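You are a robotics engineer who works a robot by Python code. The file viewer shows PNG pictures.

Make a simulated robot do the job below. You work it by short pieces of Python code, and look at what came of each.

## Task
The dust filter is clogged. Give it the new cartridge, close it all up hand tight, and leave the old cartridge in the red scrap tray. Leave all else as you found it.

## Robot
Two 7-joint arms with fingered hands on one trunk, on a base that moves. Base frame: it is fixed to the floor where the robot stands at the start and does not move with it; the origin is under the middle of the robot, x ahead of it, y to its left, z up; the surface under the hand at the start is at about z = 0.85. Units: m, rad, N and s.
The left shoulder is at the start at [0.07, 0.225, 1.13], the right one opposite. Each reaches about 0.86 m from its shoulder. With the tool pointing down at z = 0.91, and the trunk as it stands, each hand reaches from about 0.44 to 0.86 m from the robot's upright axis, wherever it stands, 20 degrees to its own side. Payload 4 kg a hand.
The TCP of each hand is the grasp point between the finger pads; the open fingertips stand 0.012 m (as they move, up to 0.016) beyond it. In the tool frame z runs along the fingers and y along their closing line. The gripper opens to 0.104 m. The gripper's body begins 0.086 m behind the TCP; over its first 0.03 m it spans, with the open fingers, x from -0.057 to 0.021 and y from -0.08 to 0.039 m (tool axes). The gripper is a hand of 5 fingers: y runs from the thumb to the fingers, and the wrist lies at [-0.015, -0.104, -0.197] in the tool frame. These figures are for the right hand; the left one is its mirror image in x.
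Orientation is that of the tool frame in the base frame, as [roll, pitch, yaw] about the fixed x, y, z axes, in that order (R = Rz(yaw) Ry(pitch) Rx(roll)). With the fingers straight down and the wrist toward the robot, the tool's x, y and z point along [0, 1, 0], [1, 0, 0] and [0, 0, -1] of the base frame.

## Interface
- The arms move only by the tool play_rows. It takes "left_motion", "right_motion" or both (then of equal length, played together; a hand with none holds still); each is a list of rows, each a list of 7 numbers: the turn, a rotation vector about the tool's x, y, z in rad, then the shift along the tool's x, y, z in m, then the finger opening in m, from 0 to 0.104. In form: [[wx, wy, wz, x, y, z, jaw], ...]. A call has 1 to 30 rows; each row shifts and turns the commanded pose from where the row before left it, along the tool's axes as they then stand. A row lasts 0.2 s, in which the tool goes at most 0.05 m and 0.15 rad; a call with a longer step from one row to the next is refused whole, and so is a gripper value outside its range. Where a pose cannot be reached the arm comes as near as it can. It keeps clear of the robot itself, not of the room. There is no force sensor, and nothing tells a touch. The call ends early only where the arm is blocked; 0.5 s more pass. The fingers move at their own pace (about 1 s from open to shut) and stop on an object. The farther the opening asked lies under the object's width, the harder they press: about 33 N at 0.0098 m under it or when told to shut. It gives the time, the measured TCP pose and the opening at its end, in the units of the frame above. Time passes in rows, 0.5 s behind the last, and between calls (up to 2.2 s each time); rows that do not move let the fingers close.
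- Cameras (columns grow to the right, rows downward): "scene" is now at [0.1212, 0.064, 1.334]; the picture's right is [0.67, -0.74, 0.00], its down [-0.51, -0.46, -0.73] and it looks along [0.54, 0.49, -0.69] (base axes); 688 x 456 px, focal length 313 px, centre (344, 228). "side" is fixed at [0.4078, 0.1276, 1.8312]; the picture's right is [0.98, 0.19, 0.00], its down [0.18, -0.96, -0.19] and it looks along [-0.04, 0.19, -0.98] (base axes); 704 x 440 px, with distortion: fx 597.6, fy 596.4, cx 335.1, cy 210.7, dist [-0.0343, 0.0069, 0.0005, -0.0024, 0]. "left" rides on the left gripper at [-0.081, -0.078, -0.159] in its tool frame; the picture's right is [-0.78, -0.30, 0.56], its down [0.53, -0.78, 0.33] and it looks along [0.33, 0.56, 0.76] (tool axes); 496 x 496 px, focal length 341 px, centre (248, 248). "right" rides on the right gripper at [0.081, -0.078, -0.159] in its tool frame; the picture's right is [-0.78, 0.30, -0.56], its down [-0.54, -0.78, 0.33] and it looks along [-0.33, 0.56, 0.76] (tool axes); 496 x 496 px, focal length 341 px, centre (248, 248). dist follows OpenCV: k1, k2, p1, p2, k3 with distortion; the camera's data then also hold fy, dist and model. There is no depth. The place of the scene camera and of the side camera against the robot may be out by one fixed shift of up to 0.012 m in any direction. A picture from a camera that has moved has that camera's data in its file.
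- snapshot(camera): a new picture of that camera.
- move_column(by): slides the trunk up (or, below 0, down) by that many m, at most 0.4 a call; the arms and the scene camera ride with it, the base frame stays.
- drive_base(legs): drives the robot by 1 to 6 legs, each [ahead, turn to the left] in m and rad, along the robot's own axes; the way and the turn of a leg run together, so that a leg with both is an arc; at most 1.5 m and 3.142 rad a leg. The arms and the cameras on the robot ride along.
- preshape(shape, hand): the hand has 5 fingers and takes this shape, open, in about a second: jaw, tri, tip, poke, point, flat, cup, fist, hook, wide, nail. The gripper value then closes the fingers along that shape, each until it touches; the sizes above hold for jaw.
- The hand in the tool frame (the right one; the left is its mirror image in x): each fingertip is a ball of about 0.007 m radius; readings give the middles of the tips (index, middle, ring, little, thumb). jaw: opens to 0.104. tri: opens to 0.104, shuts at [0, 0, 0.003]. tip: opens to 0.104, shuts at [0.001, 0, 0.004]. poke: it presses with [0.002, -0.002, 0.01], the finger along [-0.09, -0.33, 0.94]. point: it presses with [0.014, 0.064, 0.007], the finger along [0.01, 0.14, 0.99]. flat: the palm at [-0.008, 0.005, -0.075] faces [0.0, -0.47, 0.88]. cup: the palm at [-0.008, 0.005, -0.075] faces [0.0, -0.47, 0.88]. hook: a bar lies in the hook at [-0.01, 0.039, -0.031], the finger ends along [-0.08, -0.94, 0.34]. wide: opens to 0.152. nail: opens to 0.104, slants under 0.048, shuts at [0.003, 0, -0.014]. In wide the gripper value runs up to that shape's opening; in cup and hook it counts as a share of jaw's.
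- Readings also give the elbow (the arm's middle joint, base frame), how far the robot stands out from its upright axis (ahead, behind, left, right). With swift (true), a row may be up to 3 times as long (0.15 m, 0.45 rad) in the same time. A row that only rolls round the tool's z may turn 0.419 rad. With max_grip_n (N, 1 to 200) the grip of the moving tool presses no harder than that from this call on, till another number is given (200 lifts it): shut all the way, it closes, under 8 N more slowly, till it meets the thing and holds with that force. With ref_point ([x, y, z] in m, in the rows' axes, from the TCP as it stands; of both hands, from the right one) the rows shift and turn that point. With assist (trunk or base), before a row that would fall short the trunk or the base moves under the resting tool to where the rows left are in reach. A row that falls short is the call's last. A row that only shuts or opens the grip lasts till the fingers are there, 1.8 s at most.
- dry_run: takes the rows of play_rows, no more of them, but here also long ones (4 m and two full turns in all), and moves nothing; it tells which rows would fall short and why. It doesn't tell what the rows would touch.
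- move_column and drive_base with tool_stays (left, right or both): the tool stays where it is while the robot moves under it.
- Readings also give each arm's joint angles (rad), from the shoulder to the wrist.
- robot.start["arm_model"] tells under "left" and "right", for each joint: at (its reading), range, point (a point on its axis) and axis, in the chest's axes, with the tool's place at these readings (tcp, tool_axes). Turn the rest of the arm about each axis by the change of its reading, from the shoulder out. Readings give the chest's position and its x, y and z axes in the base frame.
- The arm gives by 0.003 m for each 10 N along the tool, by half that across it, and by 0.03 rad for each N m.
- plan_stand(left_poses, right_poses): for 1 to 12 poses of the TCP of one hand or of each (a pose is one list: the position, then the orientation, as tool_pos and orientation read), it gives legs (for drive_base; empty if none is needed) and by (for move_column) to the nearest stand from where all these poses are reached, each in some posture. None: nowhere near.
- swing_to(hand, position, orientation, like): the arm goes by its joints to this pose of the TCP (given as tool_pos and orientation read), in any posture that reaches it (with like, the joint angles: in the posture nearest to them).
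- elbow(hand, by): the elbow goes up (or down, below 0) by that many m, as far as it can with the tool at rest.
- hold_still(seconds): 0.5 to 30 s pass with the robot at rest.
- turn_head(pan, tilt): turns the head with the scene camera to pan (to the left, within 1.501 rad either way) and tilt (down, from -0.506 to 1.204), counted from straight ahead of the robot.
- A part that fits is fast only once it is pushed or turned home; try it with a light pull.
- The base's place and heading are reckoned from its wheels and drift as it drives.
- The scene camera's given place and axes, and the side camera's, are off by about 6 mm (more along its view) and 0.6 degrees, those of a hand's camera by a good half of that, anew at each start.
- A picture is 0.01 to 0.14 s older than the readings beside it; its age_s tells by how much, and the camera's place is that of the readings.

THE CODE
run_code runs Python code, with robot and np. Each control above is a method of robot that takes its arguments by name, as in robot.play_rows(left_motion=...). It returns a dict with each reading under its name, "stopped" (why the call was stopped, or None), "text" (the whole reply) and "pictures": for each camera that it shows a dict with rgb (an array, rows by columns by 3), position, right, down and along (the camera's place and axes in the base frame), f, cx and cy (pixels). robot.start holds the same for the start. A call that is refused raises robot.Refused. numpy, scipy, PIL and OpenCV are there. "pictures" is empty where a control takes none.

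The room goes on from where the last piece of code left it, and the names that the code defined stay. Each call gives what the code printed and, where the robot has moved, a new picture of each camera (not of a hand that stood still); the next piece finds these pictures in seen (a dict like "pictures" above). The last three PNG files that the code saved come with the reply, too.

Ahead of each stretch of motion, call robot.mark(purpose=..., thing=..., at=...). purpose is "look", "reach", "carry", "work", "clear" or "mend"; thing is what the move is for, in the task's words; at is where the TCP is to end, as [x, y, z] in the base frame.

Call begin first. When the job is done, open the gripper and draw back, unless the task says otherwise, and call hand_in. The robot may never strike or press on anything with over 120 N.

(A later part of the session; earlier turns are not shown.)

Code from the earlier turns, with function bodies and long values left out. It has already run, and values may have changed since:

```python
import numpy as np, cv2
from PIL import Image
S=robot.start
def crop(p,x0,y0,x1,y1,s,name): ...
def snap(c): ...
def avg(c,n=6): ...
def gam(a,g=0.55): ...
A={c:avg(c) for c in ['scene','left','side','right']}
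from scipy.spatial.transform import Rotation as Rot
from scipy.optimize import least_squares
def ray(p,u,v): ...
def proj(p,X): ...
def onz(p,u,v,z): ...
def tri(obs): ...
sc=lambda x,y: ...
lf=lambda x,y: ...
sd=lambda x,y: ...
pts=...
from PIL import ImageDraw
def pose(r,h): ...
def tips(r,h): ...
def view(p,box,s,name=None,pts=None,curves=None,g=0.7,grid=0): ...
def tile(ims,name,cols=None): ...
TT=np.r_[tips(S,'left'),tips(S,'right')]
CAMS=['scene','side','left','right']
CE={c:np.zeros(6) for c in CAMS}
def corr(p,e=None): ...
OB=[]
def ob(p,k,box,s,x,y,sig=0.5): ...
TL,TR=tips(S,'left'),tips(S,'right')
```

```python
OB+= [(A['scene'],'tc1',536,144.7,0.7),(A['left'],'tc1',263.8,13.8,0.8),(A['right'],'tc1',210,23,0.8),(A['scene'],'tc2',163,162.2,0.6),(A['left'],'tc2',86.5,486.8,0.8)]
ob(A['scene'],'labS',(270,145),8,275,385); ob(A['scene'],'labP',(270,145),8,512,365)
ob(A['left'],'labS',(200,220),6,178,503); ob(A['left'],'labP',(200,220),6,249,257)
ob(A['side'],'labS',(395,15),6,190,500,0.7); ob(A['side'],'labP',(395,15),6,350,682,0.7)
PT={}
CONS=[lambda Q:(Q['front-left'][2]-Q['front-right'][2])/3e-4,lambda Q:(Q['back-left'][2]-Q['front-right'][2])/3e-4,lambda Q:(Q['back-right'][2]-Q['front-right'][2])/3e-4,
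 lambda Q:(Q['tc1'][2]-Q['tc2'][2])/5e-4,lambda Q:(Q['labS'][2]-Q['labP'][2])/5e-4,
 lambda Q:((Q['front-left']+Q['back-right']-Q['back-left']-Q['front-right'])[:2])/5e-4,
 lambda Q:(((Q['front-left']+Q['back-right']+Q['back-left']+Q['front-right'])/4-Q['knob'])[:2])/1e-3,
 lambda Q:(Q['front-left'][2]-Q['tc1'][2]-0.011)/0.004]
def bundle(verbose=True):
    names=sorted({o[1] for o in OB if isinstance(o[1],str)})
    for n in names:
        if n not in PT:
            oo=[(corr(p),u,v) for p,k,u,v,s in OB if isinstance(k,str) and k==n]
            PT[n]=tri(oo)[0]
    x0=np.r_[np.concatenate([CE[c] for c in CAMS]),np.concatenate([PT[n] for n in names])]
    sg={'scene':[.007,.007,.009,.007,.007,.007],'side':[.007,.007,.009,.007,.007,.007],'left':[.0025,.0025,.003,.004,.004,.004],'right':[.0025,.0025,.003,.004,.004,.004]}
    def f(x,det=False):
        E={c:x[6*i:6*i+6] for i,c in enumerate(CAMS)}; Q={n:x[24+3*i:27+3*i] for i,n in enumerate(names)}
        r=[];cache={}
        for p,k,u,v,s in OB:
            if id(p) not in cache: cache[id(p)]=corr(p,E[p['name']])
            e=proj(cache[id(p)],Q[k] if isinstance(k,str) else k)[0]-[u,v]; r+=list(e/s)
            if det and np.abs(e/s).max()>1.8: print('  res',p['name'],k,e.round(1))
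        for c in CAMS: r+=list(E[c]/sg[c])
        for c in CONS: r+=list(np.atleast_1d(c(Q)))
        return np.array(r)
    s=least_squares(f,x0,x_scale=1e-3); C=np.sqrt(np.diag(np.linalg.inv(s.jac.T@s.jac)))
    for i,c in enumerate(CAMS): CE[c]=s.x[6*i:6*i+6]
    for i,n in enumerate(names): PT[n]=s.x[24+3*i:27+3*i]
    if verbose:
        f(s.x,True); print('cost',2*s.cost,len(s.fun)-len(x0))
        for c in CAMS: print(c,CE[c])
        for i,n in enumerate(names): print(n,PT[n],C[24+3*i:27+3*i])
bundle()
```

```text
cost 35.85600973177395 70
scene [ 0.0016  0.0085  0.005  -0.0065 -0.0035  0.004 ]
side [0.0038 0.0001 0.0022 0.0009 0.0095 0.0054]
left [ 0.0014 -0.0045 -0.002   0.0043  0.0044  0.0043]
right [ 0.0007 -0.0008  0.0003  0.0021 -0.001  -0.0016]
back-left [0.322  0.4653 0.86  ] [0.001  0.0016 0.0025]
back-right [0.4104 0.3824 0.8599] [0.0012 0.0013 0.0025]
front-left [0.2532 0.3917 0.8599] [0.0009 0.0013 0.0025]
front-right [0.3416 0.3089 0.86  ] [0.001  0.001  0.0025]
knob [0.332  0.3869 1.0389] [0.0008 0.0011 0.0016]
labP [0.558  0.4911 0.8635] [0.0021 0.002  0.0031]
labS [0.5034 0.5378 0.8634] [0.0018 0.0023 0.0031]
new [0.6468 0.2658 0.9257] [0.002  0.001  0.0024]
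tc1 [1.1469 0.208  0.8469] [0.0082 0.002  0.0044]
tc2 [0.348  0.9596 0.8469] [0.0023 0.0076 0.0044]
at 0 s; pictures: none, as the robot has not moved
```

```python
def circ(c,r,z,n=60):
    t=np.linspace(0,2*np.pi,n,endpoint=False); return np.c_[c[0]+r*np.cos(t),c[1]+r*np.sin(t),np.full(n,z)]
def fitcirc(p,box,s,xy,c):
    def f(x):
        return [np.linalg.norm(onz(corr(p),box[0]+a/s,box[1]+b/s,x[1])[:2]-c[:2])-x[0] for a,b in xy]
    r=least_squares(f,[0.03,0.95]); return r.x,np.round(r.fun,4)
F=PT['knob'].copy()
print('knob top',fitcirc(A['left'],(250,280),5,[(110,330),(230,207),(342,340),(235,470)],F))
print('lid',fitcirc(A['left'],(250,280),5,[(100,360),(285,147),(478,360),(300,563)],F))
print('lid sc',fitcirc(A['scene'],(240,175),8,[(123,245),(512,210),(320,338),(400,325),(170,160)],F))
print('ring bottom',fitcirc(A['scene'],(240,175),8,[(228,690),(380,772),(480,750),(568,650),(290,755)],F))
print('ring top',fitcirc(A['scene'],(240,175),8,[(218,630),(380,725),(480,695),(565,590),(290,712)],F))
print('head bottom',fitcirc(A['scene'],(240,175),8,[(250,800),(400,888),(500,865),(580,770),(310,868)],F))
print('cart top',fitcirc(A['scene'],(240,175),8,[(225,410),(330,462),(420,445),(480,385)],F))
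N=PT['new']
print('new top',fitcirc(A['side'],(455,230),10,[(250,350),(435,162),(620,350),(435,535)],N))
print('new bot',fitcirc(A['scene'],(410,170),12,[(131,570),(200,660),(300,685),(400,660),(440,610)],N))
print('new hole',fitcirc(A['side'],(455,230),10,[(354,350),(435,265),(514,350),(435,433)],N))
cs=[circ(F,.0215,1.039),circ(F,.0215,1.017),circ(F,.04,1.017),circ(F,.038,.90),circ(F,.028,.975)]
tile([view(corr(A['scene']),(240,175,340,310),7,curves=cs),view(corr(A['left']),(250,280,440,460),5,curves=cs)],'a.png')
```

```text
knob top (array([0.022 , 1.0406]), array([ 0.    ,  0.0001,  0.0002, -0.0003]))
lid (array([0.0369, 1.0183]), array([ 0.0002,  0.0003,  0.0006, -0.001 ]))
lid sc (array([0.0366, 1.021 ]), array([ 0.    ,  0.0006, -0.001 ,  0.0007, -0.0003]))
ring bottom (array([0.0388, 0.8992]), array([-0.0002, -0.0004,  0.0004,  0.0003, -0.0002]))
ring top (array([0.0382, 0.9145]), array([-0.0007,  0.    , -0.0002,  0.0009, -0.    ]))
head bottom (array([0.0398, 0.8589]), array([ 0.0004, -0.0002,  0.0005, -0.0006, -0.0001]))
cart top (array([0.0263, 0.9797]), array([-0.001 , -0.0009,  0.0006,  0.0012]))
new top (array([0.0285, 0.9267]), array([ 0.    ,  0.0002, -0.0001, -0.0001]))
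new bot (array([0.5645, 1.3244]), array([ 0.,  0., -0.,  0.,  0.]))
new hole (array([0.0126, 0.9259]), array([-0.0003,  0.0003, -0.0003,  0.0003]))
at 0 s; pictures: a.png
```

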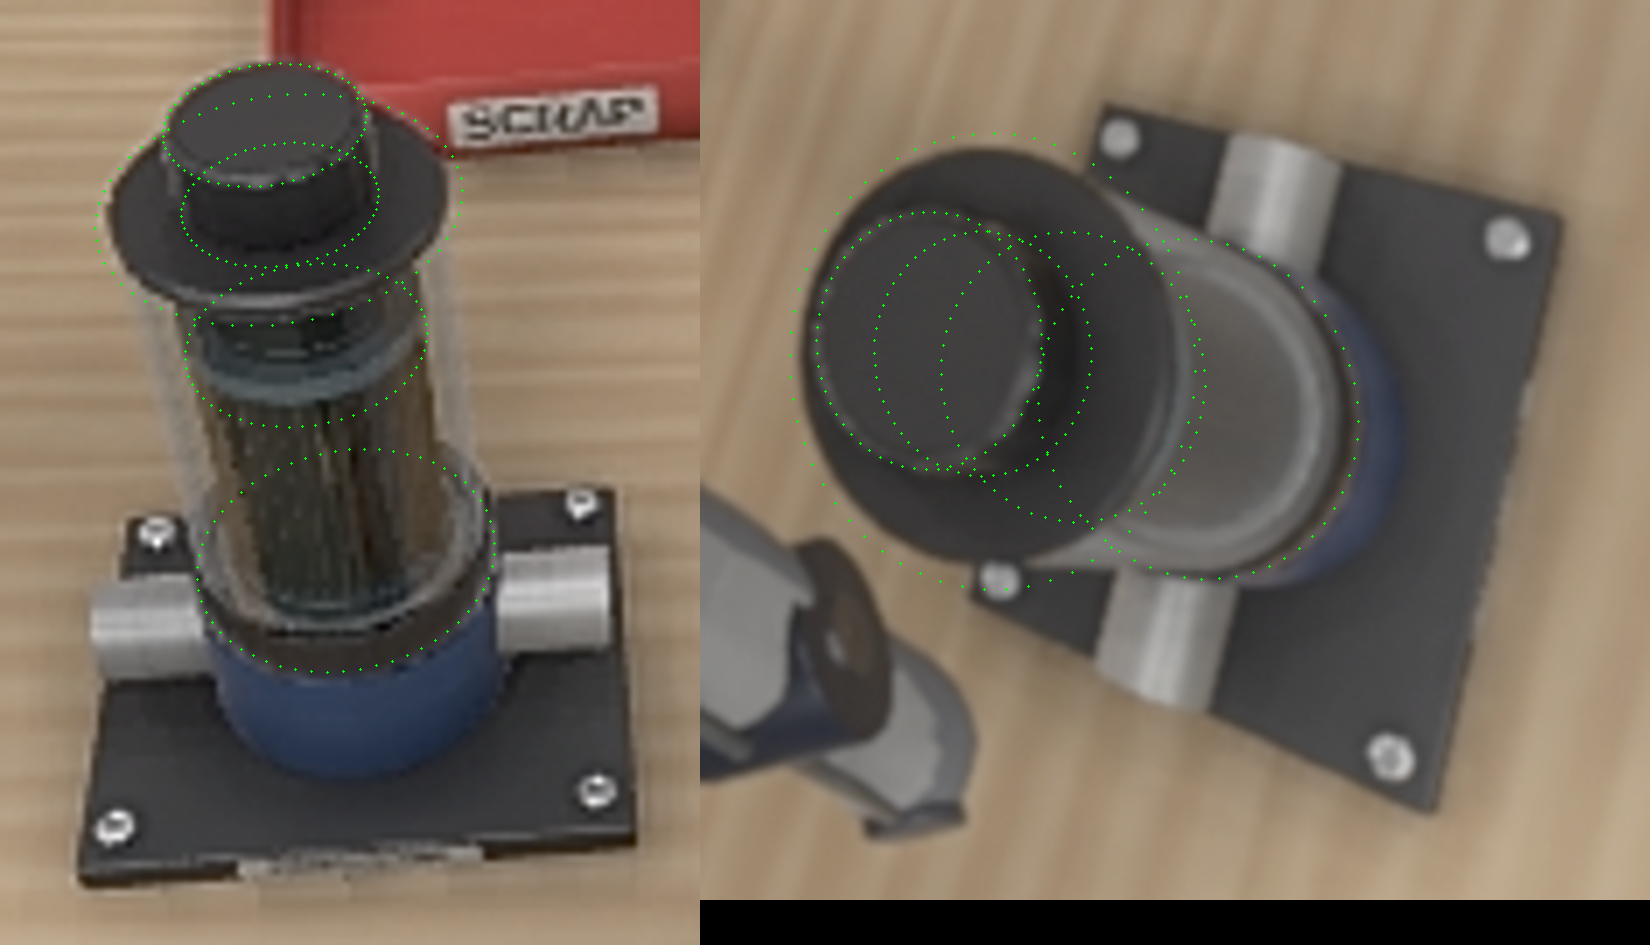

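```python
def Rdown(psi):  # heading psi: direction from thumb to fingers
    return Rot.from_euler('xyz',[np.pi,0,np.pi/2+psi]).as_matrix()
def relrow(p0,R0,p1,R1,j): return list(Rot.from_matrix(R0.T@R1).as_rotvec())+list(R0.T@(np.array(p1)-p0))+[j]
p0,R0=pose(S,'left')
G=np.array([F[0],F[1],1.039])
for sgn in (1,-1):
    rows=[relrow(p0,R0,G,Rdown(0),0.07)]+[[0,0,-sgn*np.radians(15),0,0,0,0.07]]*16
    r=robot.dry_run(left_motion=rows); print(sgn,r['text'])
print(r.keys())
```

```text
1 left hand would fall short: row 3, 4, 5, 12, 13, 14, 15, 16, 17 (row 3: joint 4 at its end (1 is at the shoulder); short by 0.002 m and 0.14 rad; another posture of the arm reaches the last pose; with assist the robot looks for a place from which the rows are in reach)
left fingertips at the last pose, as now bent (base frame): [[0.298, 0.339, 1.037], [0.312, 0.33, 1.036], [0.326, 0.32, 1.04], [0.341, 0.315, 1.059], [0.362, 0.437, 1.038]]
-1 left hand would fall short: row 16, 17 (row 16: joint 6, 7 at its end (1 is at the shoulder); short by 0.002 m and 0.209 rad; another posture of the arm reaches the last pose; with assist the robot looks for a place from which the rows are in reach)
left fingertips at the last pose, as now bent (base frame): [[0.308, 0.439, 1.037], [0.293, 0.432, 1.036], [0.278, 0.424, 1.04], [0.266, 0.414, 1.059], [0.362, 0.335, 1.038]]
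dict_keys(['stopped', 'text', 'left hand would fall short', 'left fingertips at the last pose, as now bent (base frame)', 'pictures'])
at 0 s; pictures: scene, side
```

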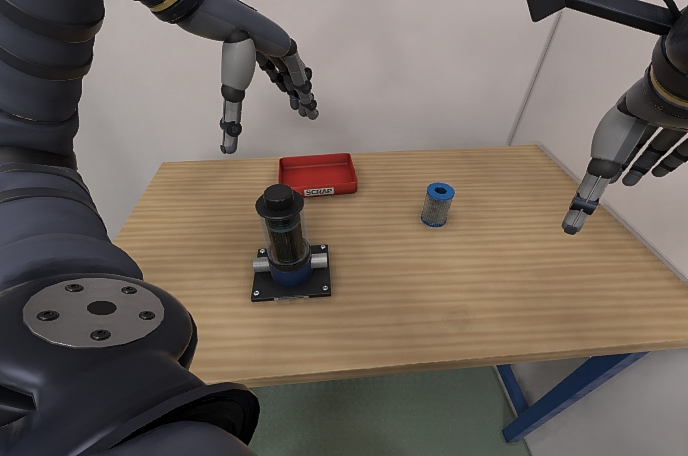

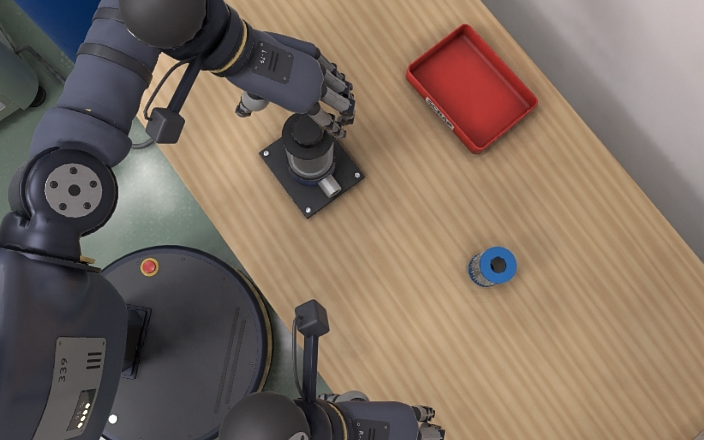

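```python
AM=S['arm_model']
def fk(h,q,chest=np.array([-0.0004,0.0002,1.1308])):
    m=AM[h]; R=np.eye(3); t=np.zeros(3); ax=[];ps=[]
    for i in range(7):
        a=R@np.array(m['axis'][i]); a/=np.linalg.norm(a); p=R@np.array(m['point'][i])+t
        ax.append(a);ps.append(p+chest)
        Ri=Rot.from_rotvec(a*(q[i]-m['at'][i])).as_matrix(); R=Ri@R; t=Ri@(t-p)+p
    return R@np.array(m['tcp'])+t+chest,R@np.array(m['tool_axes']).T,np.array(ax),np.array(ps)
def ik(h,q,p,R,chest=np.array([-0.0004,0.0002,1.1308])):
    q=np.array(q,float); rg=np.array(AM[h]['range'])
    for it in range(60):
        pp,RR,ax,ps=fk(h,q,chest); e=np.r_[p-pp,Rot.from_matrix(R@RR.T).as_rotvec()*0.3]
        if np.linalg.norm(e)<1e-4: break
        J=np.r_[np.cross(ax,pp-ps).T,ax.T*0.3]
        q=np.clip(q+J.T@np.linalg.solve(J@J.T+1e-4*np.eye(6),e),rg[:,0],rg[:,1])
    return q,np.linalg.norm(e)
q=S['left_joint angles']
for d in range(0,-215,-15):
    q,e=ik('left',q,G,Rdown(np.radians(d))); print(d,q.round(2),round(e,4),fk('left',q)[3][3].round(2))
```

```text
0 [-0.48  1.21  1.17  2.44  1.49 -1.7   0.53] 0.0 [0.03 0.54 1.04]
-15 [-0.47  1.19  1.16  2.36  1.62 -1.65  0.23] 0.0001 [0.03 0.54 1.03]
-30 [-0.46  1.19  1.13  2.27  1.75 -1.63 -0.05] 0.0001 [0.03 0.54 1.03]
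-45 [-0.45  1.23  1.08  2.17  1.89 -1.64 -0.32] 0.0 [0.04 0.54 1.04]
-60 [-0.44  1.29  1.02  2.08  2.02 -1.66 -0.57] 0.0 [0.05 0.55 1.06]
-75 [-0.43  1.36  0.94  2.    2.14 -1.7  -0.83] 0.0 [0.06 0.55 1.08]
-90 [-0.44  1.46  0.86  1.93  2.25 -1.74 -1.08] 0.0 [0.07 0.55 1.11]
-105 [-0.46  1.57  0.79  1.87  2.33 -1.8  -1.34] 0.0 [0.09 0.56 1.14]
-120 [-0.5   1.68  0.75  1.83  2.39 -1.85 -1.59] 0.0001 [0.11 0.55 1.17]
-135 [-0.55  1.78  0.74  1.81  2.41 -1.92 -1.82] 0.0001 [0.12 0.55 1.19]
-150 [-0.6   1.86  0.74  1.81  2.4  -1.98 -2.05] 0.0001 [0.14 0.54 1.21]
-165 [-0.55  1.95  0.65  1.84  2.37 -2.01 -2.3 ] 0.0006 [0.15 0.53 1.24]
-180 [-0.5   2.05  0.56  1.88  2.32 -2.01 -2.55] 0.0001 [0.16 0.51 1.26]
-195 [-0.47  2.11  0.53  1.95  2.23 -2.01 -2.77] 0.0001 [0.17 0.5  1.28]
-210 [-0.45  2.13  0.53  2.02  2.13 -2.01 -2.98] 0.0001 [0.17 0.5  1.29]
at 0 s; pictures: none, as the robot has not moved
```

```python
for dz in (0.12,0.22):
  ch=np.array([0,0,1.1308+dz]); q=S['left_joint angles']; print('dz',dz)
  q,e=ik('left',q,G,Rdown(0),ch); qq=q
  for d in (15,30,45):
    qq,e=ik('left',qq,G,Rdown(np.radians(d)),ch); print(d,qq.round(2),round(e,4))
  for d in range(0,-235,-15):
    q,e=ik('left',q,G,Rdown(np.radians(d)),ch)
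    if d%30==0: print(d,q.round(2),round(e,4),fk('left',q,ch)[3][3].round(2))
```

```text
dz 0.12
15 [-0.18  0.64  0.68  2.51  0.79 -1.92  0.41] 0.0253
30 [-0.16  0.7   0.55  2.51  0.62 -2.01  0.71] 0.042
45 [-0.23  1.01  0.4   2.51  0.66 -2.01  1.26] 0.0456
0 [-0.2   0.64  0.77  2.51  0.99 -1.85  0.16] 0.0 [0.03 0.43 1.  ]
-30 [-0.2   0.71  0.81  2.33  1.34 -1.81 -0.3 ] 0.0 [0.03 0.45 1.01]
-60 [-0.14  0.83  0.7   2.14  1.61 -1.87 -0.72] 0.0 [0.05 0.48 1.04]
-90 [-0.01  0.96  0.48  1.98  1.81 -1.98 -1.11] 0.0 [0.09 0.5  1.07]
-120 [ 0.17  1.18  0.09  1.88  1.96 -2.01 -1.54] 0.0001 [0.11 0.53 1.13]
-150 [ 0.83  1.34 -0.76  1.87  2.03 -2.01 -2.  ] 0.0026 [0.14 0.54 1.2 ]
-180 [ 1.61  1.31 -1.66  1.94  1.97 -2.01 -2.43] 0.0083 [0.17 0.54 1.25]
-210 [ 1.97  1.23 -2.08  2.08  1.81 -2.01 -2.83] 0.0006 [0.19 0.53 1.29]
dz 0.22
15 [-0.7   0.79  0.53  2.48  0.59 -1.3   0.63] 0.0
30 [-0.58  0.77  0.4   2.51  0.4  -1.51  0.89] 0.0025
45 [-0.43  0.74  0.25  2.51  0.24 -1.74  1.11] 0.0048
0 [-0.79  0.83  0.63  2.42  0.83 -1.14  0.33] 0.0 [-0.07  0.48  1.19]
-30 [-0.93  1.    0.75  2.25  1.36 -0.97 -0.34] 0.0 [-0.06  0.51  1.24]
-60 [-0.9   1.17  0.71  2.07  1.77 -1.08 -0.98] 0.0 [-0.01  0.53  1.27]
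-90 [-0.81  1.41  0.53  1.92  2.03 -1.23 -1.49] 0.0001 [0.05 0.55 1.31]
-120 [-0.85  1.77  0.37  1.82  2.25 -1.27 -2.  ] 0.0001 [0.14 0.55 1.38]
-150 [-0.97  1.98  0.42  1.81  2.23 -1.37 -2.37] 0.0001 [0.19 0.52 1.41]
-180 [-1.02  2.11  0.45  1.87  2.06 -1.44 -2.65] 0.0 [0.23 0.5  1.43]
-210 [-1.02  2.2   0.44  2.01  1.82 -1.46 -2.88] 0.0 [0.25 0.49 1.44]
at 0 s; pictures: none, as the robot has not moved
```

```python
from scipy.spatial.transform import Slerp
CMD={'left':dict(p=np.array(S['left_tool_pos']),psi=0.0,j=0.104),'right':dict(p=np.array(S['right_tool_pos']),psi=0.0,j=0.104)}
LAST={'r':S}
def heading(R): return np.arctan2(R[1,1],R[0,1])
def wrap(a): return (a+np.pi)%(2*np.pi)-np.pi
def rep(r,hs=('left',)):
    LAST['r']=r
    for h in hs:
        p,R=pose(r,h); c=CMD[h]; e=Rot.from_matrix(R@Rdown(c['psi']).T).as_rotvec()
        print(f"t={r['time']} {h} pos {p} err_mm {((p-c['p'])*1e3).round(1)} psi {np.degrees(c['psi']):.0f} roterr {e.round(3)} w {r[h+'_gripper_width']} stopped {r['stopped']}")
    if r['stopped'] or 'short' in r['text']: print(r['text'])
def mkrows(h,states):
    c=dict(CMD[h]); rows=[]
    for p,psi,j in states:
        R=Rdown(c['psi']); d=R.T@(np.array(p)-c['p']); d[np.abs(d)<1e-9]=0
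        rows.append([0.,0.,float(-(psi-c['psi']))]+[float(x) for x in d]+[float(j)]); c=dict(p=np.array(p,float),psi=psi,j=j)
    return rows,c
def play(left=None,right=None,dry=False,**kw):
    st={h:s for h,s in (('left',left),('right',right)) if s is not None}
    n=max(len(s) for s in st.values()); st={h:list(s)+[s[-1]]*(n-len(s)) for h,s in st.items()}
    if dry:
        print(robot.dry_run(**{h+'_motion':mkrows(h,s)[0] for h,s in st.items()})['text']); return
    for i in range(0,n,30):
        mk={h:mkrows(h,s[i:i+30]) for h,s in st.items()}
        r=robot.play_rows(**{h+'_motion':m[0] for h,m in mk.items()},**kw)
        for h,m in mk.items(): CMD[h]=m[1]
        rep(r,list(st))
        if r['stopped']: break
    return r
def path(h,wps,v=0.035,w=0.145,blend=0.0,start=None,n=None):
    """wps: list of (p,psi,j); flowing path, corners rounded by 'blend' (in rows)"""
    c=CMD[h] if start is None else dict(p=start[0],psi=start[1],j=start[2])
    X=np.array([np.r_[c['p'],c['psi'],c['j']]]+[np.r_[p,psi,j] for p,psi,j in wps])
    L=np.maximum(np.maximum(np.linalg.norm(np.diff(X[:,:3],axis=0),axis=1)/v,np.abs(np.diff(X[:,3]))/w),1e-3)
    T=np.r_[0,np.cumsum(L)]; tot=T[-1]+blend
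    n=n or max(1,int(np.ceil(tot-1e-6))); out=[]
    for k in range(1,n+1):
        t=tot*k/n; ts=np.linspace(t-blend,t,21)
        x=np.array([np.interp(ts,T,X[:,i]).mean() for i in range(5)])
        if k==n: x=X[-1]
        out.append((x[:3].copy(),x[3],x[4]))
    return out
D=np.radians
robot.mark(purpose='reach',thing='knob of the filter bowl',at=[F[0],F[1],1.039])
r=robot.preshape(shape='tri',hand='left'); print(r['left_fingertips'])
st=path('left',[([F[0],F[1],1.068],D(-175),0.066)],blend=1.5)
play(left=st,dry=True)
r=play(left=st); print(r['text'])
```

```text
[[-0.0074, 0.0573, 0.0037], [0.0099, 0.0588, 0.0046], [0.0247, -0.0081, -0.0497], [0.0353, -0.0087, -0.0548], [0.0004, -0.059, 0.0014]]
every row is in reach
left fingertips at the last pose, as now bent (base frame): [[0.274, 0.389, 1.065], [0.274, 0.372, 1.064], [0.342, 0.362, 1.118], [0.344, 0.351, 1.123], [0.391, 0.391, 1.066]]
t=6.0 left pos [0.3326 0.3873 1.0671] err_mm [ 0.6  0.4 -0.9] psi -175 roterr [-0.001  0.003 -0.003] w 0.0655 stopped None
time: 6.0
left_tool_pos: [0.3326, 0.3873, 1.0671]
left_orientation: [3.138, -0.001, -1.487]
left_gripper_width: 0.0655
left_shape: tri
left_fingertips: [[-0.0087, 0.0402, 0.0041], [0.0091, 0.0397, 0.0041], [0.0254, -0.007, -0.055], [0.0356, -0.0077, -0.0623], [-0.0003, -0.0399, 0.003]]
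left_joint angles: [-0.386, 2.114, 0.464, 1.833, 2.417, -2.012, -2.531]
left_elbow: [0.1542, 0.5006, 1.2887]
right_tool_pos: [0.4818, 0.0481, 1.1226]
right_orientation: [3.142, 0.0, 1.57]
right_gripper_width: 0.1037
right_shape: jaw
right_fingertips: [[0.0055, 0.058, 0.003], [-0.0109, 0.0587, 0.0045], [-0.0278, 0.0598, 0.0003], [-0.0432, 0.0571, -0.0191], [-0.0011, -0.0593, 0.002]]
right_joint angles: [2.066, 0.213, -1.504, 1.738, -1.709, 1.628, -1.625]
right_elbow: [0.3561, -0.2744, 1.2899]
left joints allow a turn about the tool's z of: [0.524, -2.967]
trunk travel left (down, up): [-0.625, 0.315]
robot x, y, heading: [0.0015, -0.002, -0.004]
stands out: [0.557, 0.27, 0.582, 0.328]
chest position: [-0.0004, 0.0002, 1.1303]
chest axes: [[1.0, 0.0, -0.0002], [0.0, 1.0, -0.0001], [0.0002, 0.0001, 1.0]]
head pan, tilt: [0.733, 0.757]
at 6 s; pictures: scene, left, side
```

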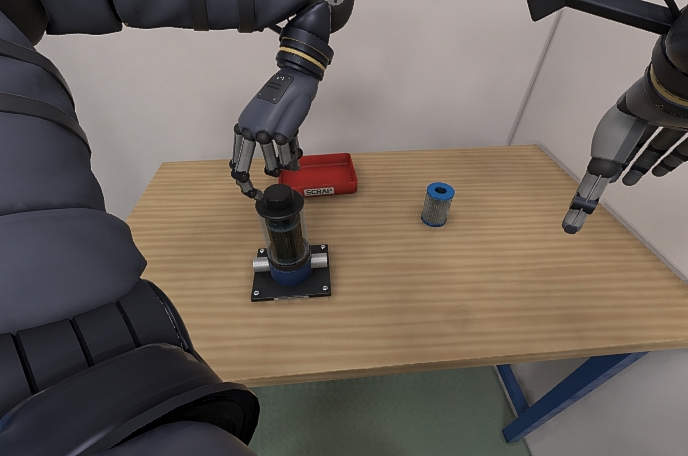

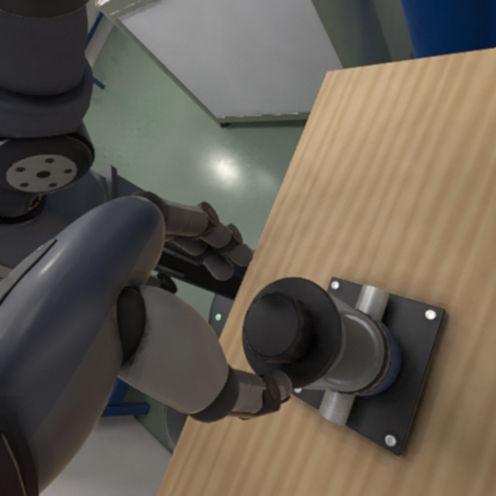

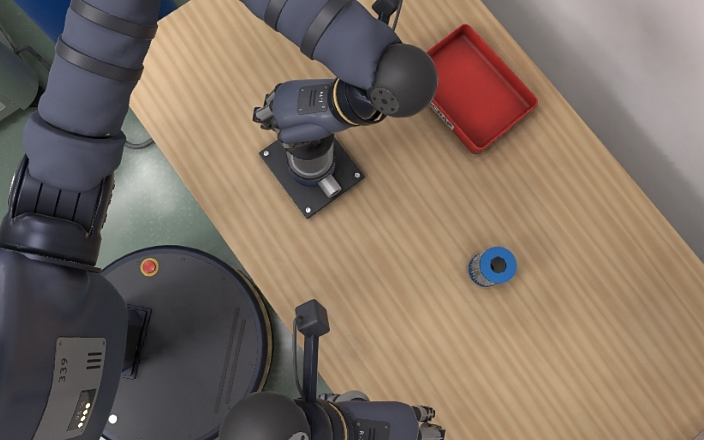

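```python
def look(c,n=3):
    p=avg(c,n); p['name']=c; return p
L1=look('left'); S1=look('scene')
names=['front-left','front-right','back-left','back-right','knob']
cs=[circ(F,.022,1.040),circ(F,.037,1.021),circ(F,.0385,.899),circ(F,.04,.858)]
view(corr(L1),(230,265,460,465),5,'a.png',pts=np.r_[[PT[n] for n in names],tips(LAST['r'],'left')],curves=cs)
view(corr(S1),(220,120,330,230),8,'b.png',pts=tips(LAST['r'],'left'))
```

```text
at 6 s; pictures: a.png, b.png
```

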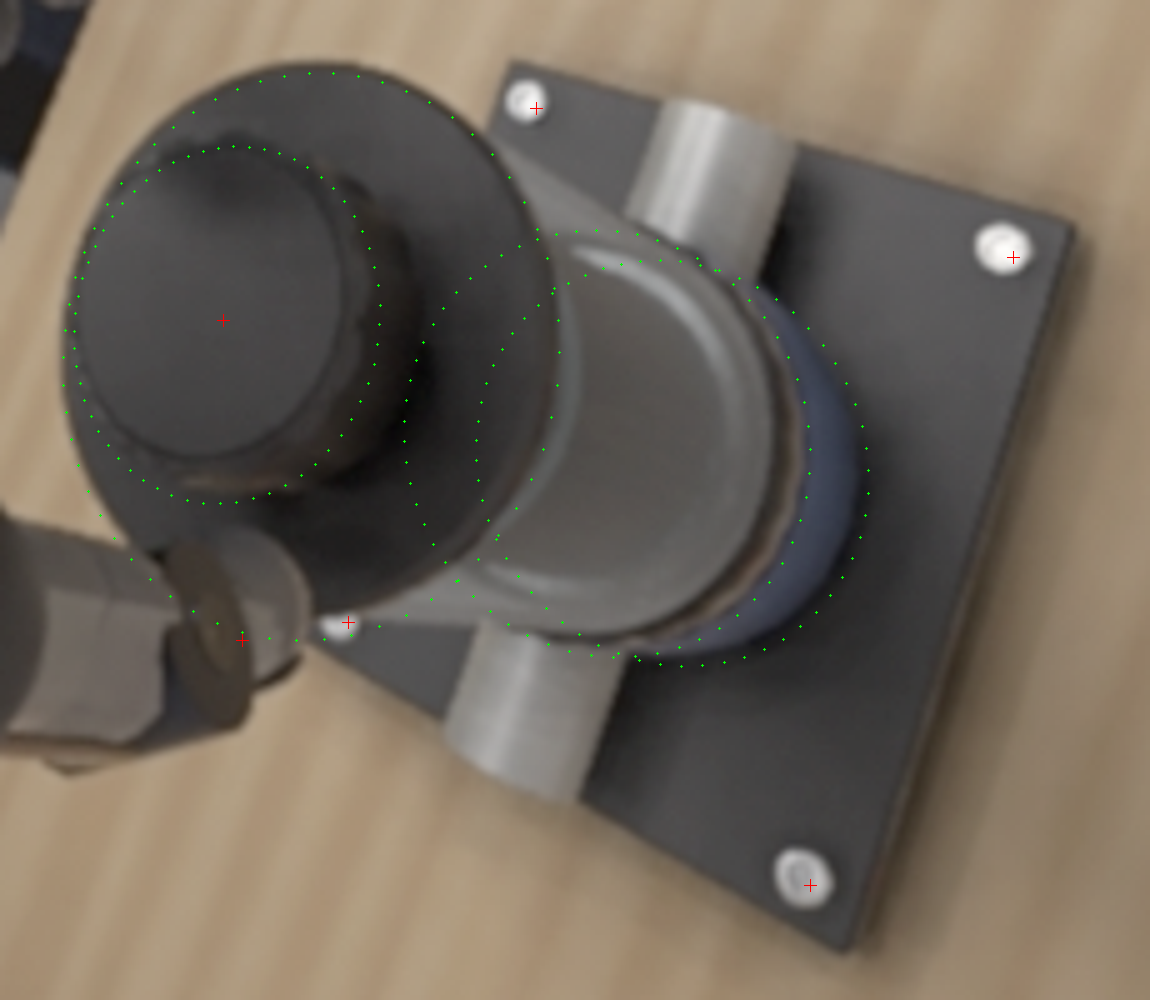

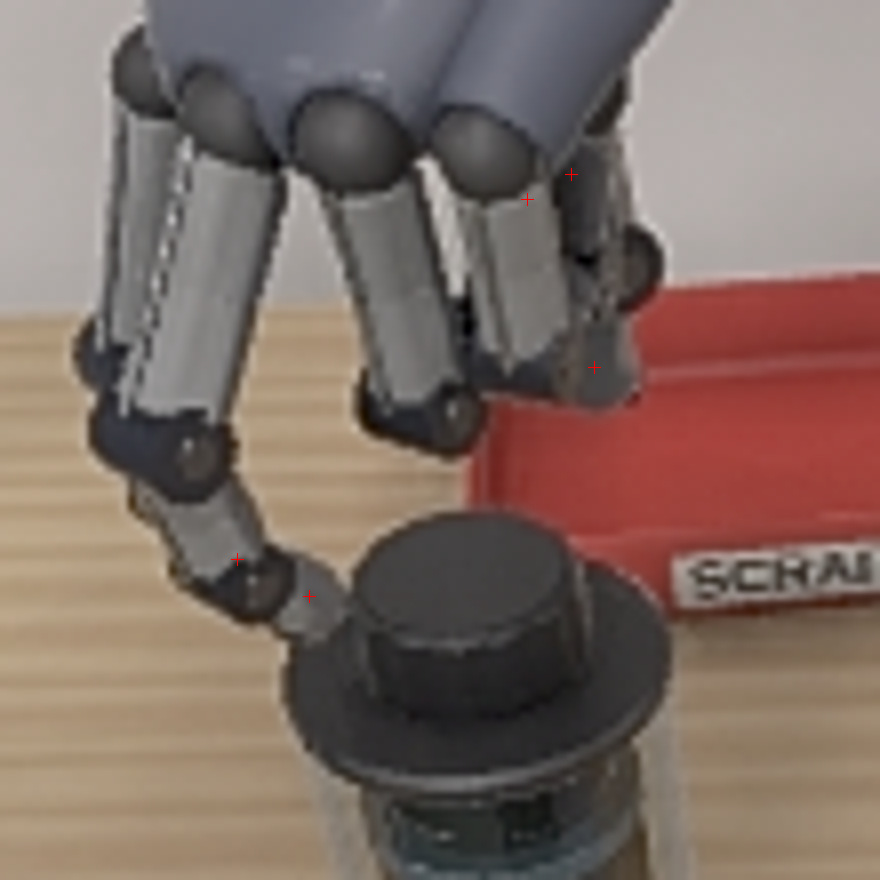

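```python
bx=(230,265)
ob(L1,'front-left',bx,5,526,101,.4); ob(L1,'back-left',bx,5,1003,248,.4); ob(L1,'back-right',bx,5,803,877,.4); ob(L1,'front-right',bx,5,338,622,.7); ob(L1,'knob',bx,5,208,300,.8)
T=tips(LAST['r'],'left'); ob(S1,T[1],(220,120),8,308,603,.8); ob(S1,T[4],(220,120),8,600,372,.8)
bundle(); F=PT['knob'].copy()
print('knob top',fitcirc(L1,bx,5,[(78,330),(220,145),(343,290),(200,457)],F))
print('lid',fitcirc(L1,bx,5,[(60,350),(315,62),(558,330),(400,590)],F))
```

```text
cost 49.67684928390377 84
scene [ 0.0013  0.0084  0.0047 -0.0058 -0.004   0.0049]
side [0.0026 0.0001 0.0015 0.0012 0.0096 0.0048]
left [ 0.0016 -0.0039 -0.0027  0.005   0.0042  0.0044]
right [ 0.0007 -0.0008  0.      0.002  -0.0015 -0.0022]
back-left [0.3209 0.4646 0.8624] [0.0004 0.0004 0.0012]
back-right [0.4094 0.3821 0.8622] [0.0003 0.0003 0.0012]
front-left [0.2524 0.391  0.8624] [0.0004 0.0003 0.0012]
front-right [0.3408 0.3085 0.8624] [0.0003 0.0004 0.0012]
knob [0.3308 0.3862 1.0408] [0.0003 0.0003 0.0007]
labP [0.5566 0.4905 0.8653] [0.0015 0.0014 0.0024]
labS [0.5022 0.537  0.8653] [0.0013 0.0015 0.0024]
new [0.6457 0.2657 0.9268] [0.0015 0.0008 0.0018]
tc1 [1.1418 0.2079 0.8497] [0.0068 0.0019 0.0035]
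tc2 [0.3472 0.9565 0.8497] [0.0019 0.0057 0.0036]
knob top (array([0.0193, 1.0422]), array([-0.0003,  0.001 ,  0.0002, -0.0009]))
lid (array([0.0371, 1.0203]), array([-0.0001,  0.0004,  0.0008, -0.0011]))
at 6 s; pictures: none, as the robot has not moved
```

```python
CMD['left']['p']=CMD['left']['p']+[0.0003,0.0002,-0.0005]
def at(z,c=None): 
    c=F if c is None else c
    return np.array([c[0],c[1],z])
robot.mark(purpose='reach',thing='knob of the filter bowl',at=list(at(1.0365)))
st=[(at(1.052),D(-175),0.064),(at(1.041),D(-175),0.062),(at(1.0365),D(-175),0.060),(at(1.0365),D(-175),0.060),(at(1.0365),D(-175),0.0)]
r=play(left=st); print(r['left_fingertips'])
def peek(name='a.png',lbox=(170,200,400,430),sbox=(220,140,340,300)):
    global Lx,Sx
    Lx=look('left',2); Sx=look('scene',2)
    tile([view(corr(Sx),sbox,800/(sbox[3]-sbox[1])),view(corr(Lx),lbox,800/(lbox[3]-lbox[1]))],name)
peek()
```

```text
t=8.8 left pos [0.3301 0.386  1.036 ] err_mm [-0.7 -0.2 -0.5] psi -175 roterr [-0.     0.002 -0.   ] w 0.0317 stopped None
[[-0.0082, 0.0222, 0.0039], [0.0092, 0.0217, 0.0039], [0.0248, -0.0064, -0.0612], [0.0366, -0.0075, -0.0671], [0.0007, -0.0272, 0.0033]]
at 9 s; pictures: scene, left, side, a.png
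```

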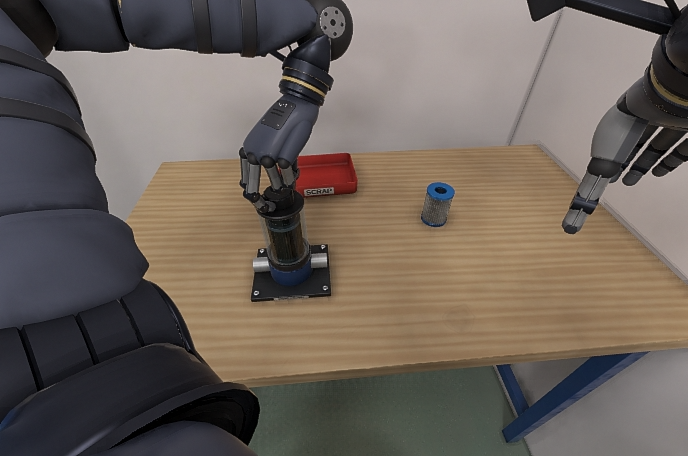

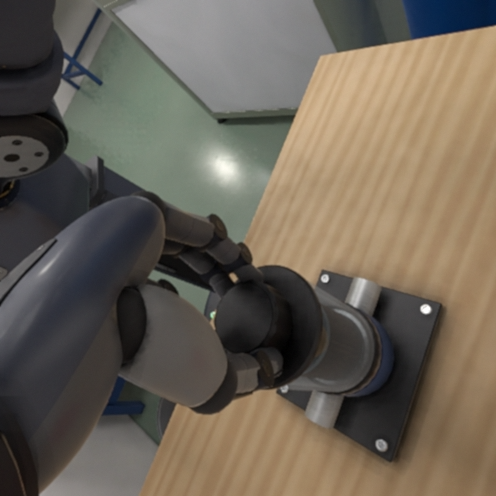

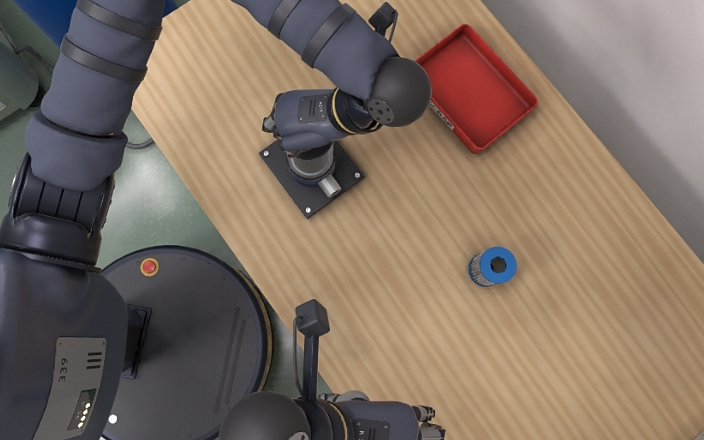

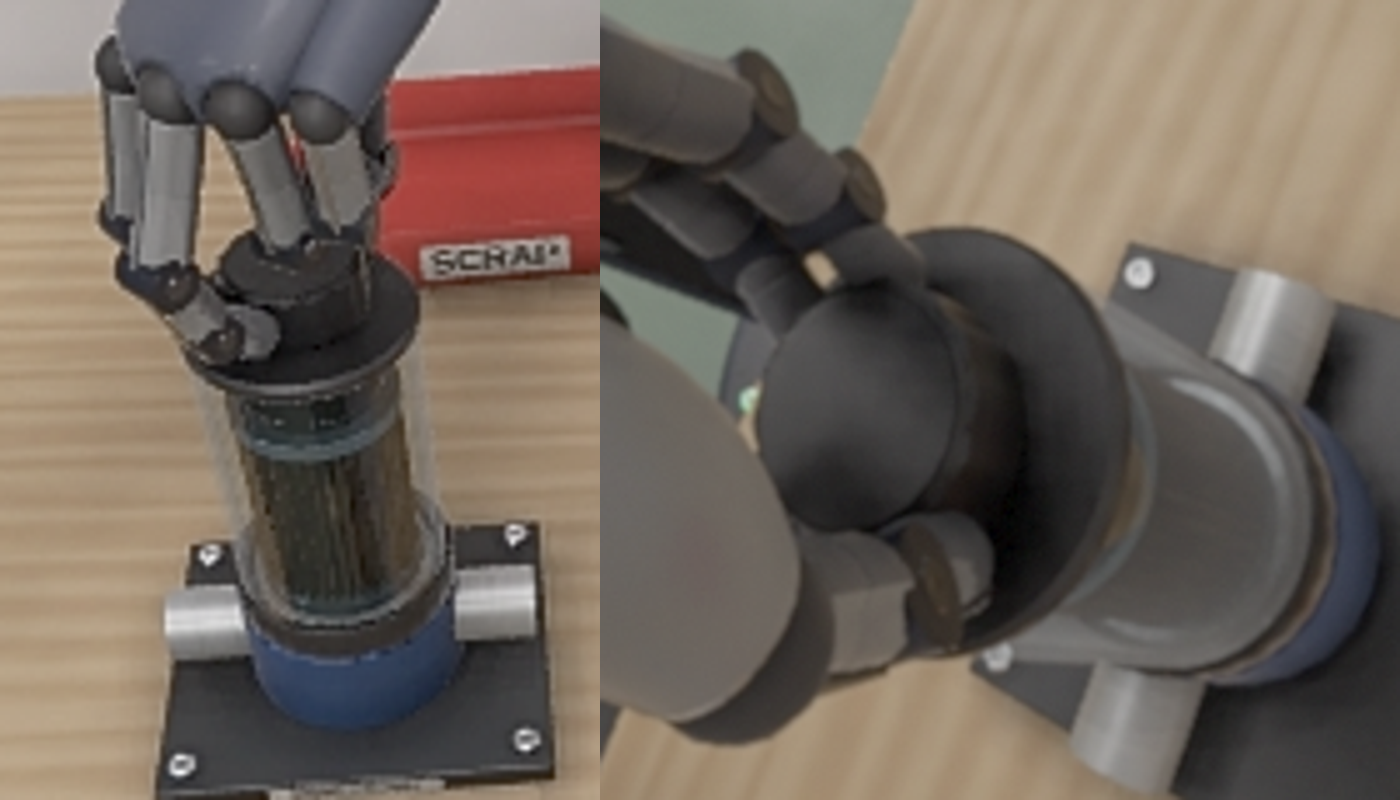

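```python
def turn(psi1,w=0.3,j=None,z1=None,h='left',ease=True):
    c=CMD[h]; d=psi1-c['psi']; j=c['j'] if j is None else j
    if z1 is not None: w=min(w,0.148)
    n=max(1,int(np.ceil(abs(d)/w-1e-6)))
    wts=np.ones(n)
    if ease and n>3: wts=np.r_[0.5,np.ones(n-1),0.5]
    s=np.cumsum(wts)/wts.sum()
    return [(c['p']+([0,0,(z1-c['p'][2])*t] if z1 is not None else np.zeros(3)),c['psi']+d*t,j) for t in s]
Lg0,Sg0=Lx,Sx
robot.mark(purpose='work',thing='filter bowl (unscrew)',at=list(at(1.0365)))
r=play(left=turn(D(-150),w=0.09)); print(r['left_fingertips'])
peek()
```

```text
t=10.7 left pos [0.3311 0.3859 1.0377] err_mm [ 0.3 -0.3  1.2] psi -150 roterr [ 0.001  0.002 -0.009] w 0.0274 stopped None
[[-0.0097, 0.0206, 0.0048], [0.0082, 0.0225, 0.0034], [0.0247, -0.003, -0.0649], [0.0371, -0.0049, -0.071], [0.0014, -0.0259, 0.0027]]
at 11 s; pictures: scene, left, side, a.png
```

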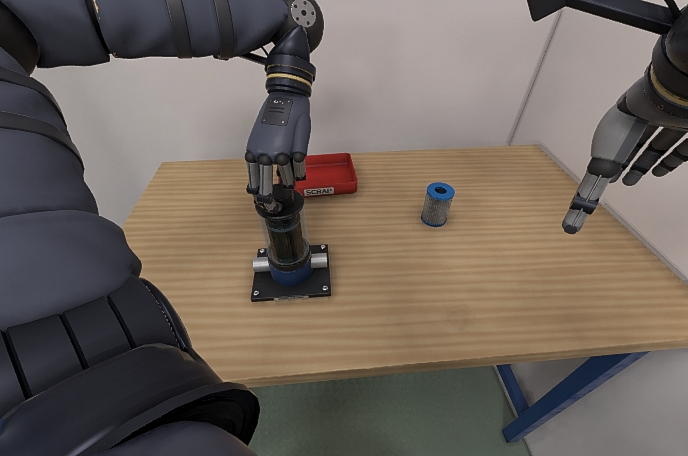

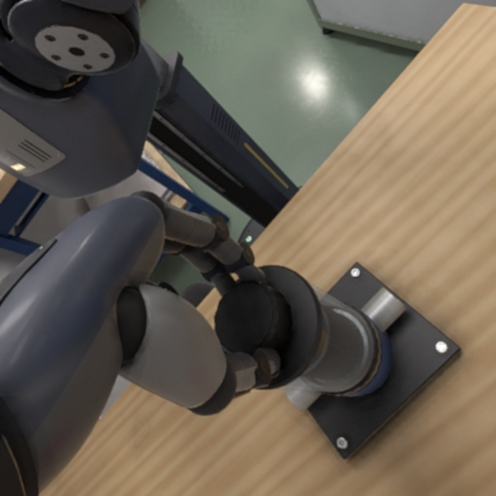

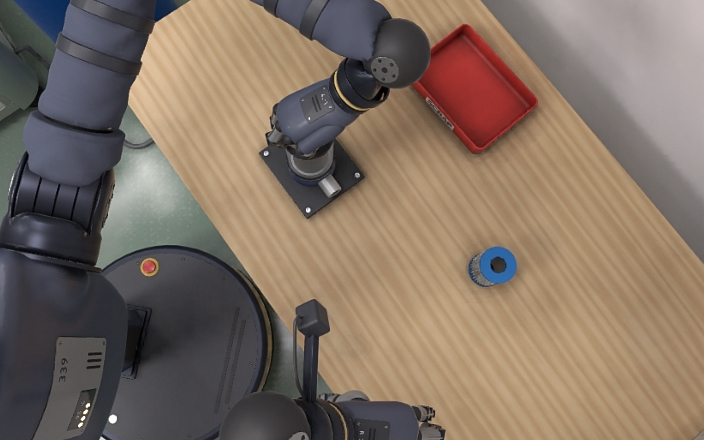

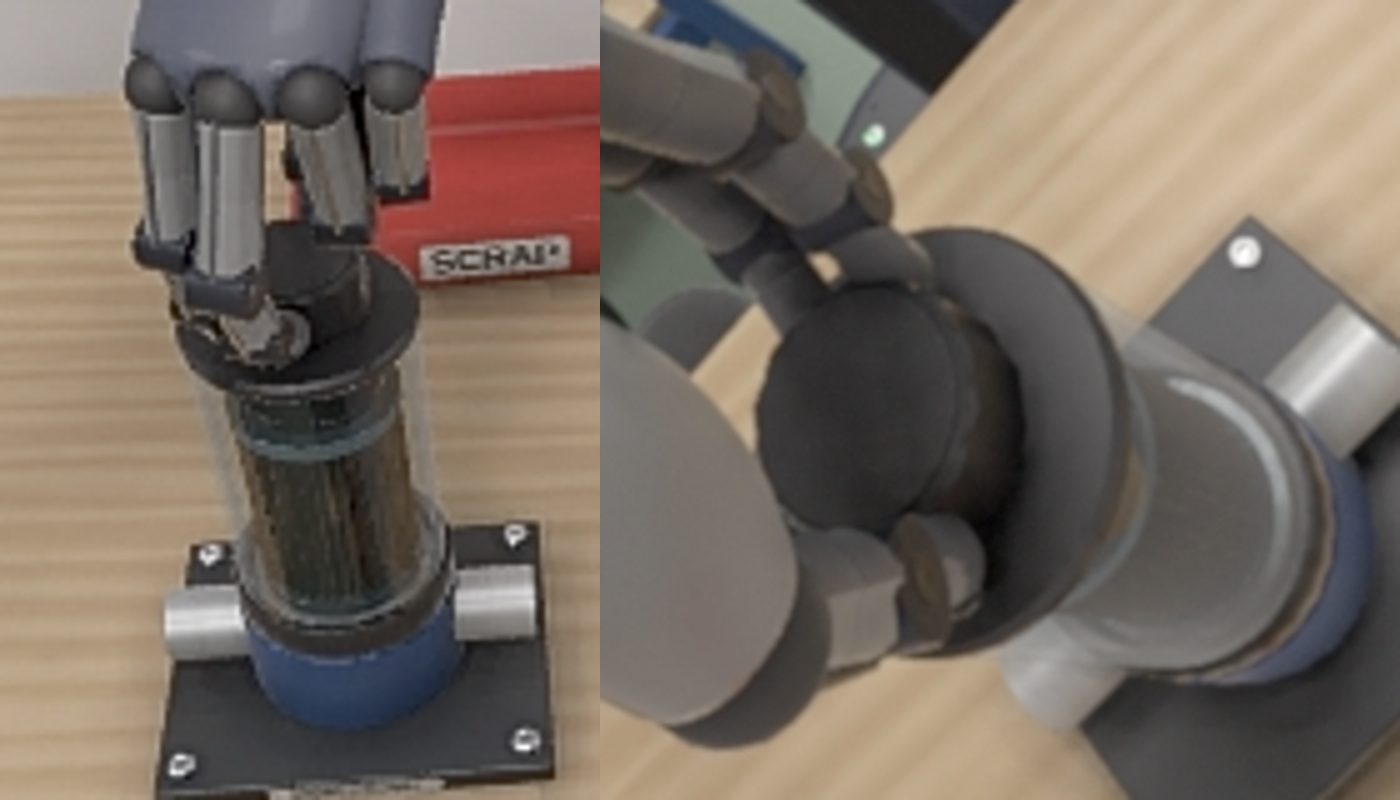

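```python
def enh(p,box,s,lo=10,hi=90):
    a=p['rgb'].astype(float); a=np.clip((a-lo)/(hi-lo),0,1)*255
    q=dict(p); q['rgb']=a.astype(np.uint8); return view(q,box,s,g=0.9)
tile([enh(Lg0,(205,265,305,365),7),enh(Lx,(205,265,305,365),7),enh(Sg0,(250,180,320,285),6,10,140),enh(Sx,(250,180,320,285),6,10,140)],'a.png',2)
```

```text
at 11 s; pictures: a.png
```

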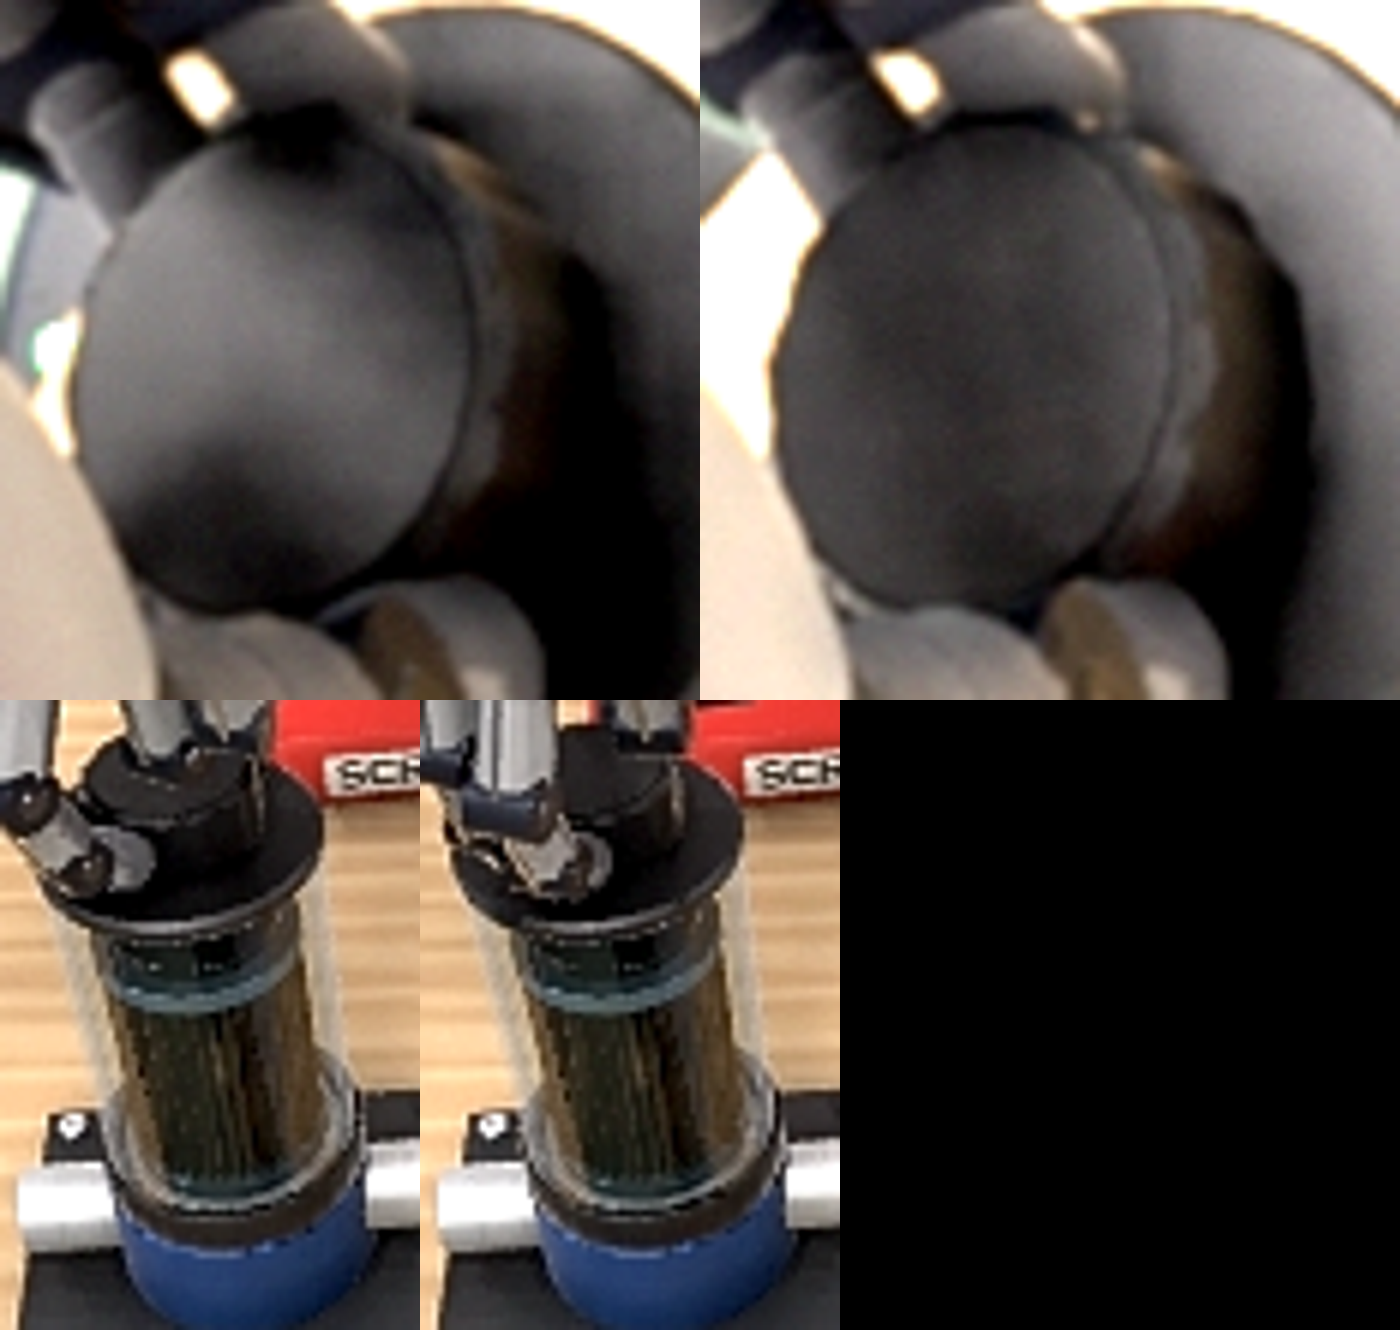

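```python
def diffim(a,b,box,s,k=6):
    a=a['rgb'].astype(float); b=b['rgb'].astype(float); x0,y0,x1,y1=box
    b=b*a[y0:y1,x0:x1].mean()/b[y0:y1,x0:x1].mean()
    d=np.clip(128+k*(b-a),0,255).astype(np.uint8)[y0:y1,x0:x1]
    return Image.fromarray(d).resize(((x1-x0)*s,(y1-y0)*s),Image.NEAREST)
Lx=look('left',8); Sx=look('scene',8)
tile([diffim(A['scene'],Sg0,(250,180,320,285),7),diffim(Sg0,Sx,(250,180,320,285),7)],'a.png')
def unwrap(p,c,z,r0=.014,r1=.027,psi=0):
    th=np.radians(np.arange(0,360,0.25))+psi; rs=np.linspace(r1,r0,130)
    X=np.stack([c[0]+np.outer(rs,np.cos(th)),c[1]+np.outer(rs,np.sin(th)),np.full((len(rs),len(th)),z)],-1)
    uv=proj(corr(p),X.reshape(-1,3)).reshape(len(rs),len(th),2).astype(np.float32)-0.5
    a=cv2.remap(p['rgb'],uv[...,0],uv[...,1],cv2.INTER_CUBIC).astype(float)
    im=Image.fromarray((np.clip((a-10)/70,0,1)*255).astype(np.uint8)); d=ImageDraw.Draw(im)
    for k in range(0,360,30): d.line([(k*4,0),(k*4,10)],fill='yellow'); d.text((k*4+2,8),str(k),fill='yellow')
    return im
tile([unwrap(p,F,1.040) for p in (A['left'],L1,Lg0,Lx)],'b.png',1)
```

```text
at 11 s; pictures: a.png, b.png
```

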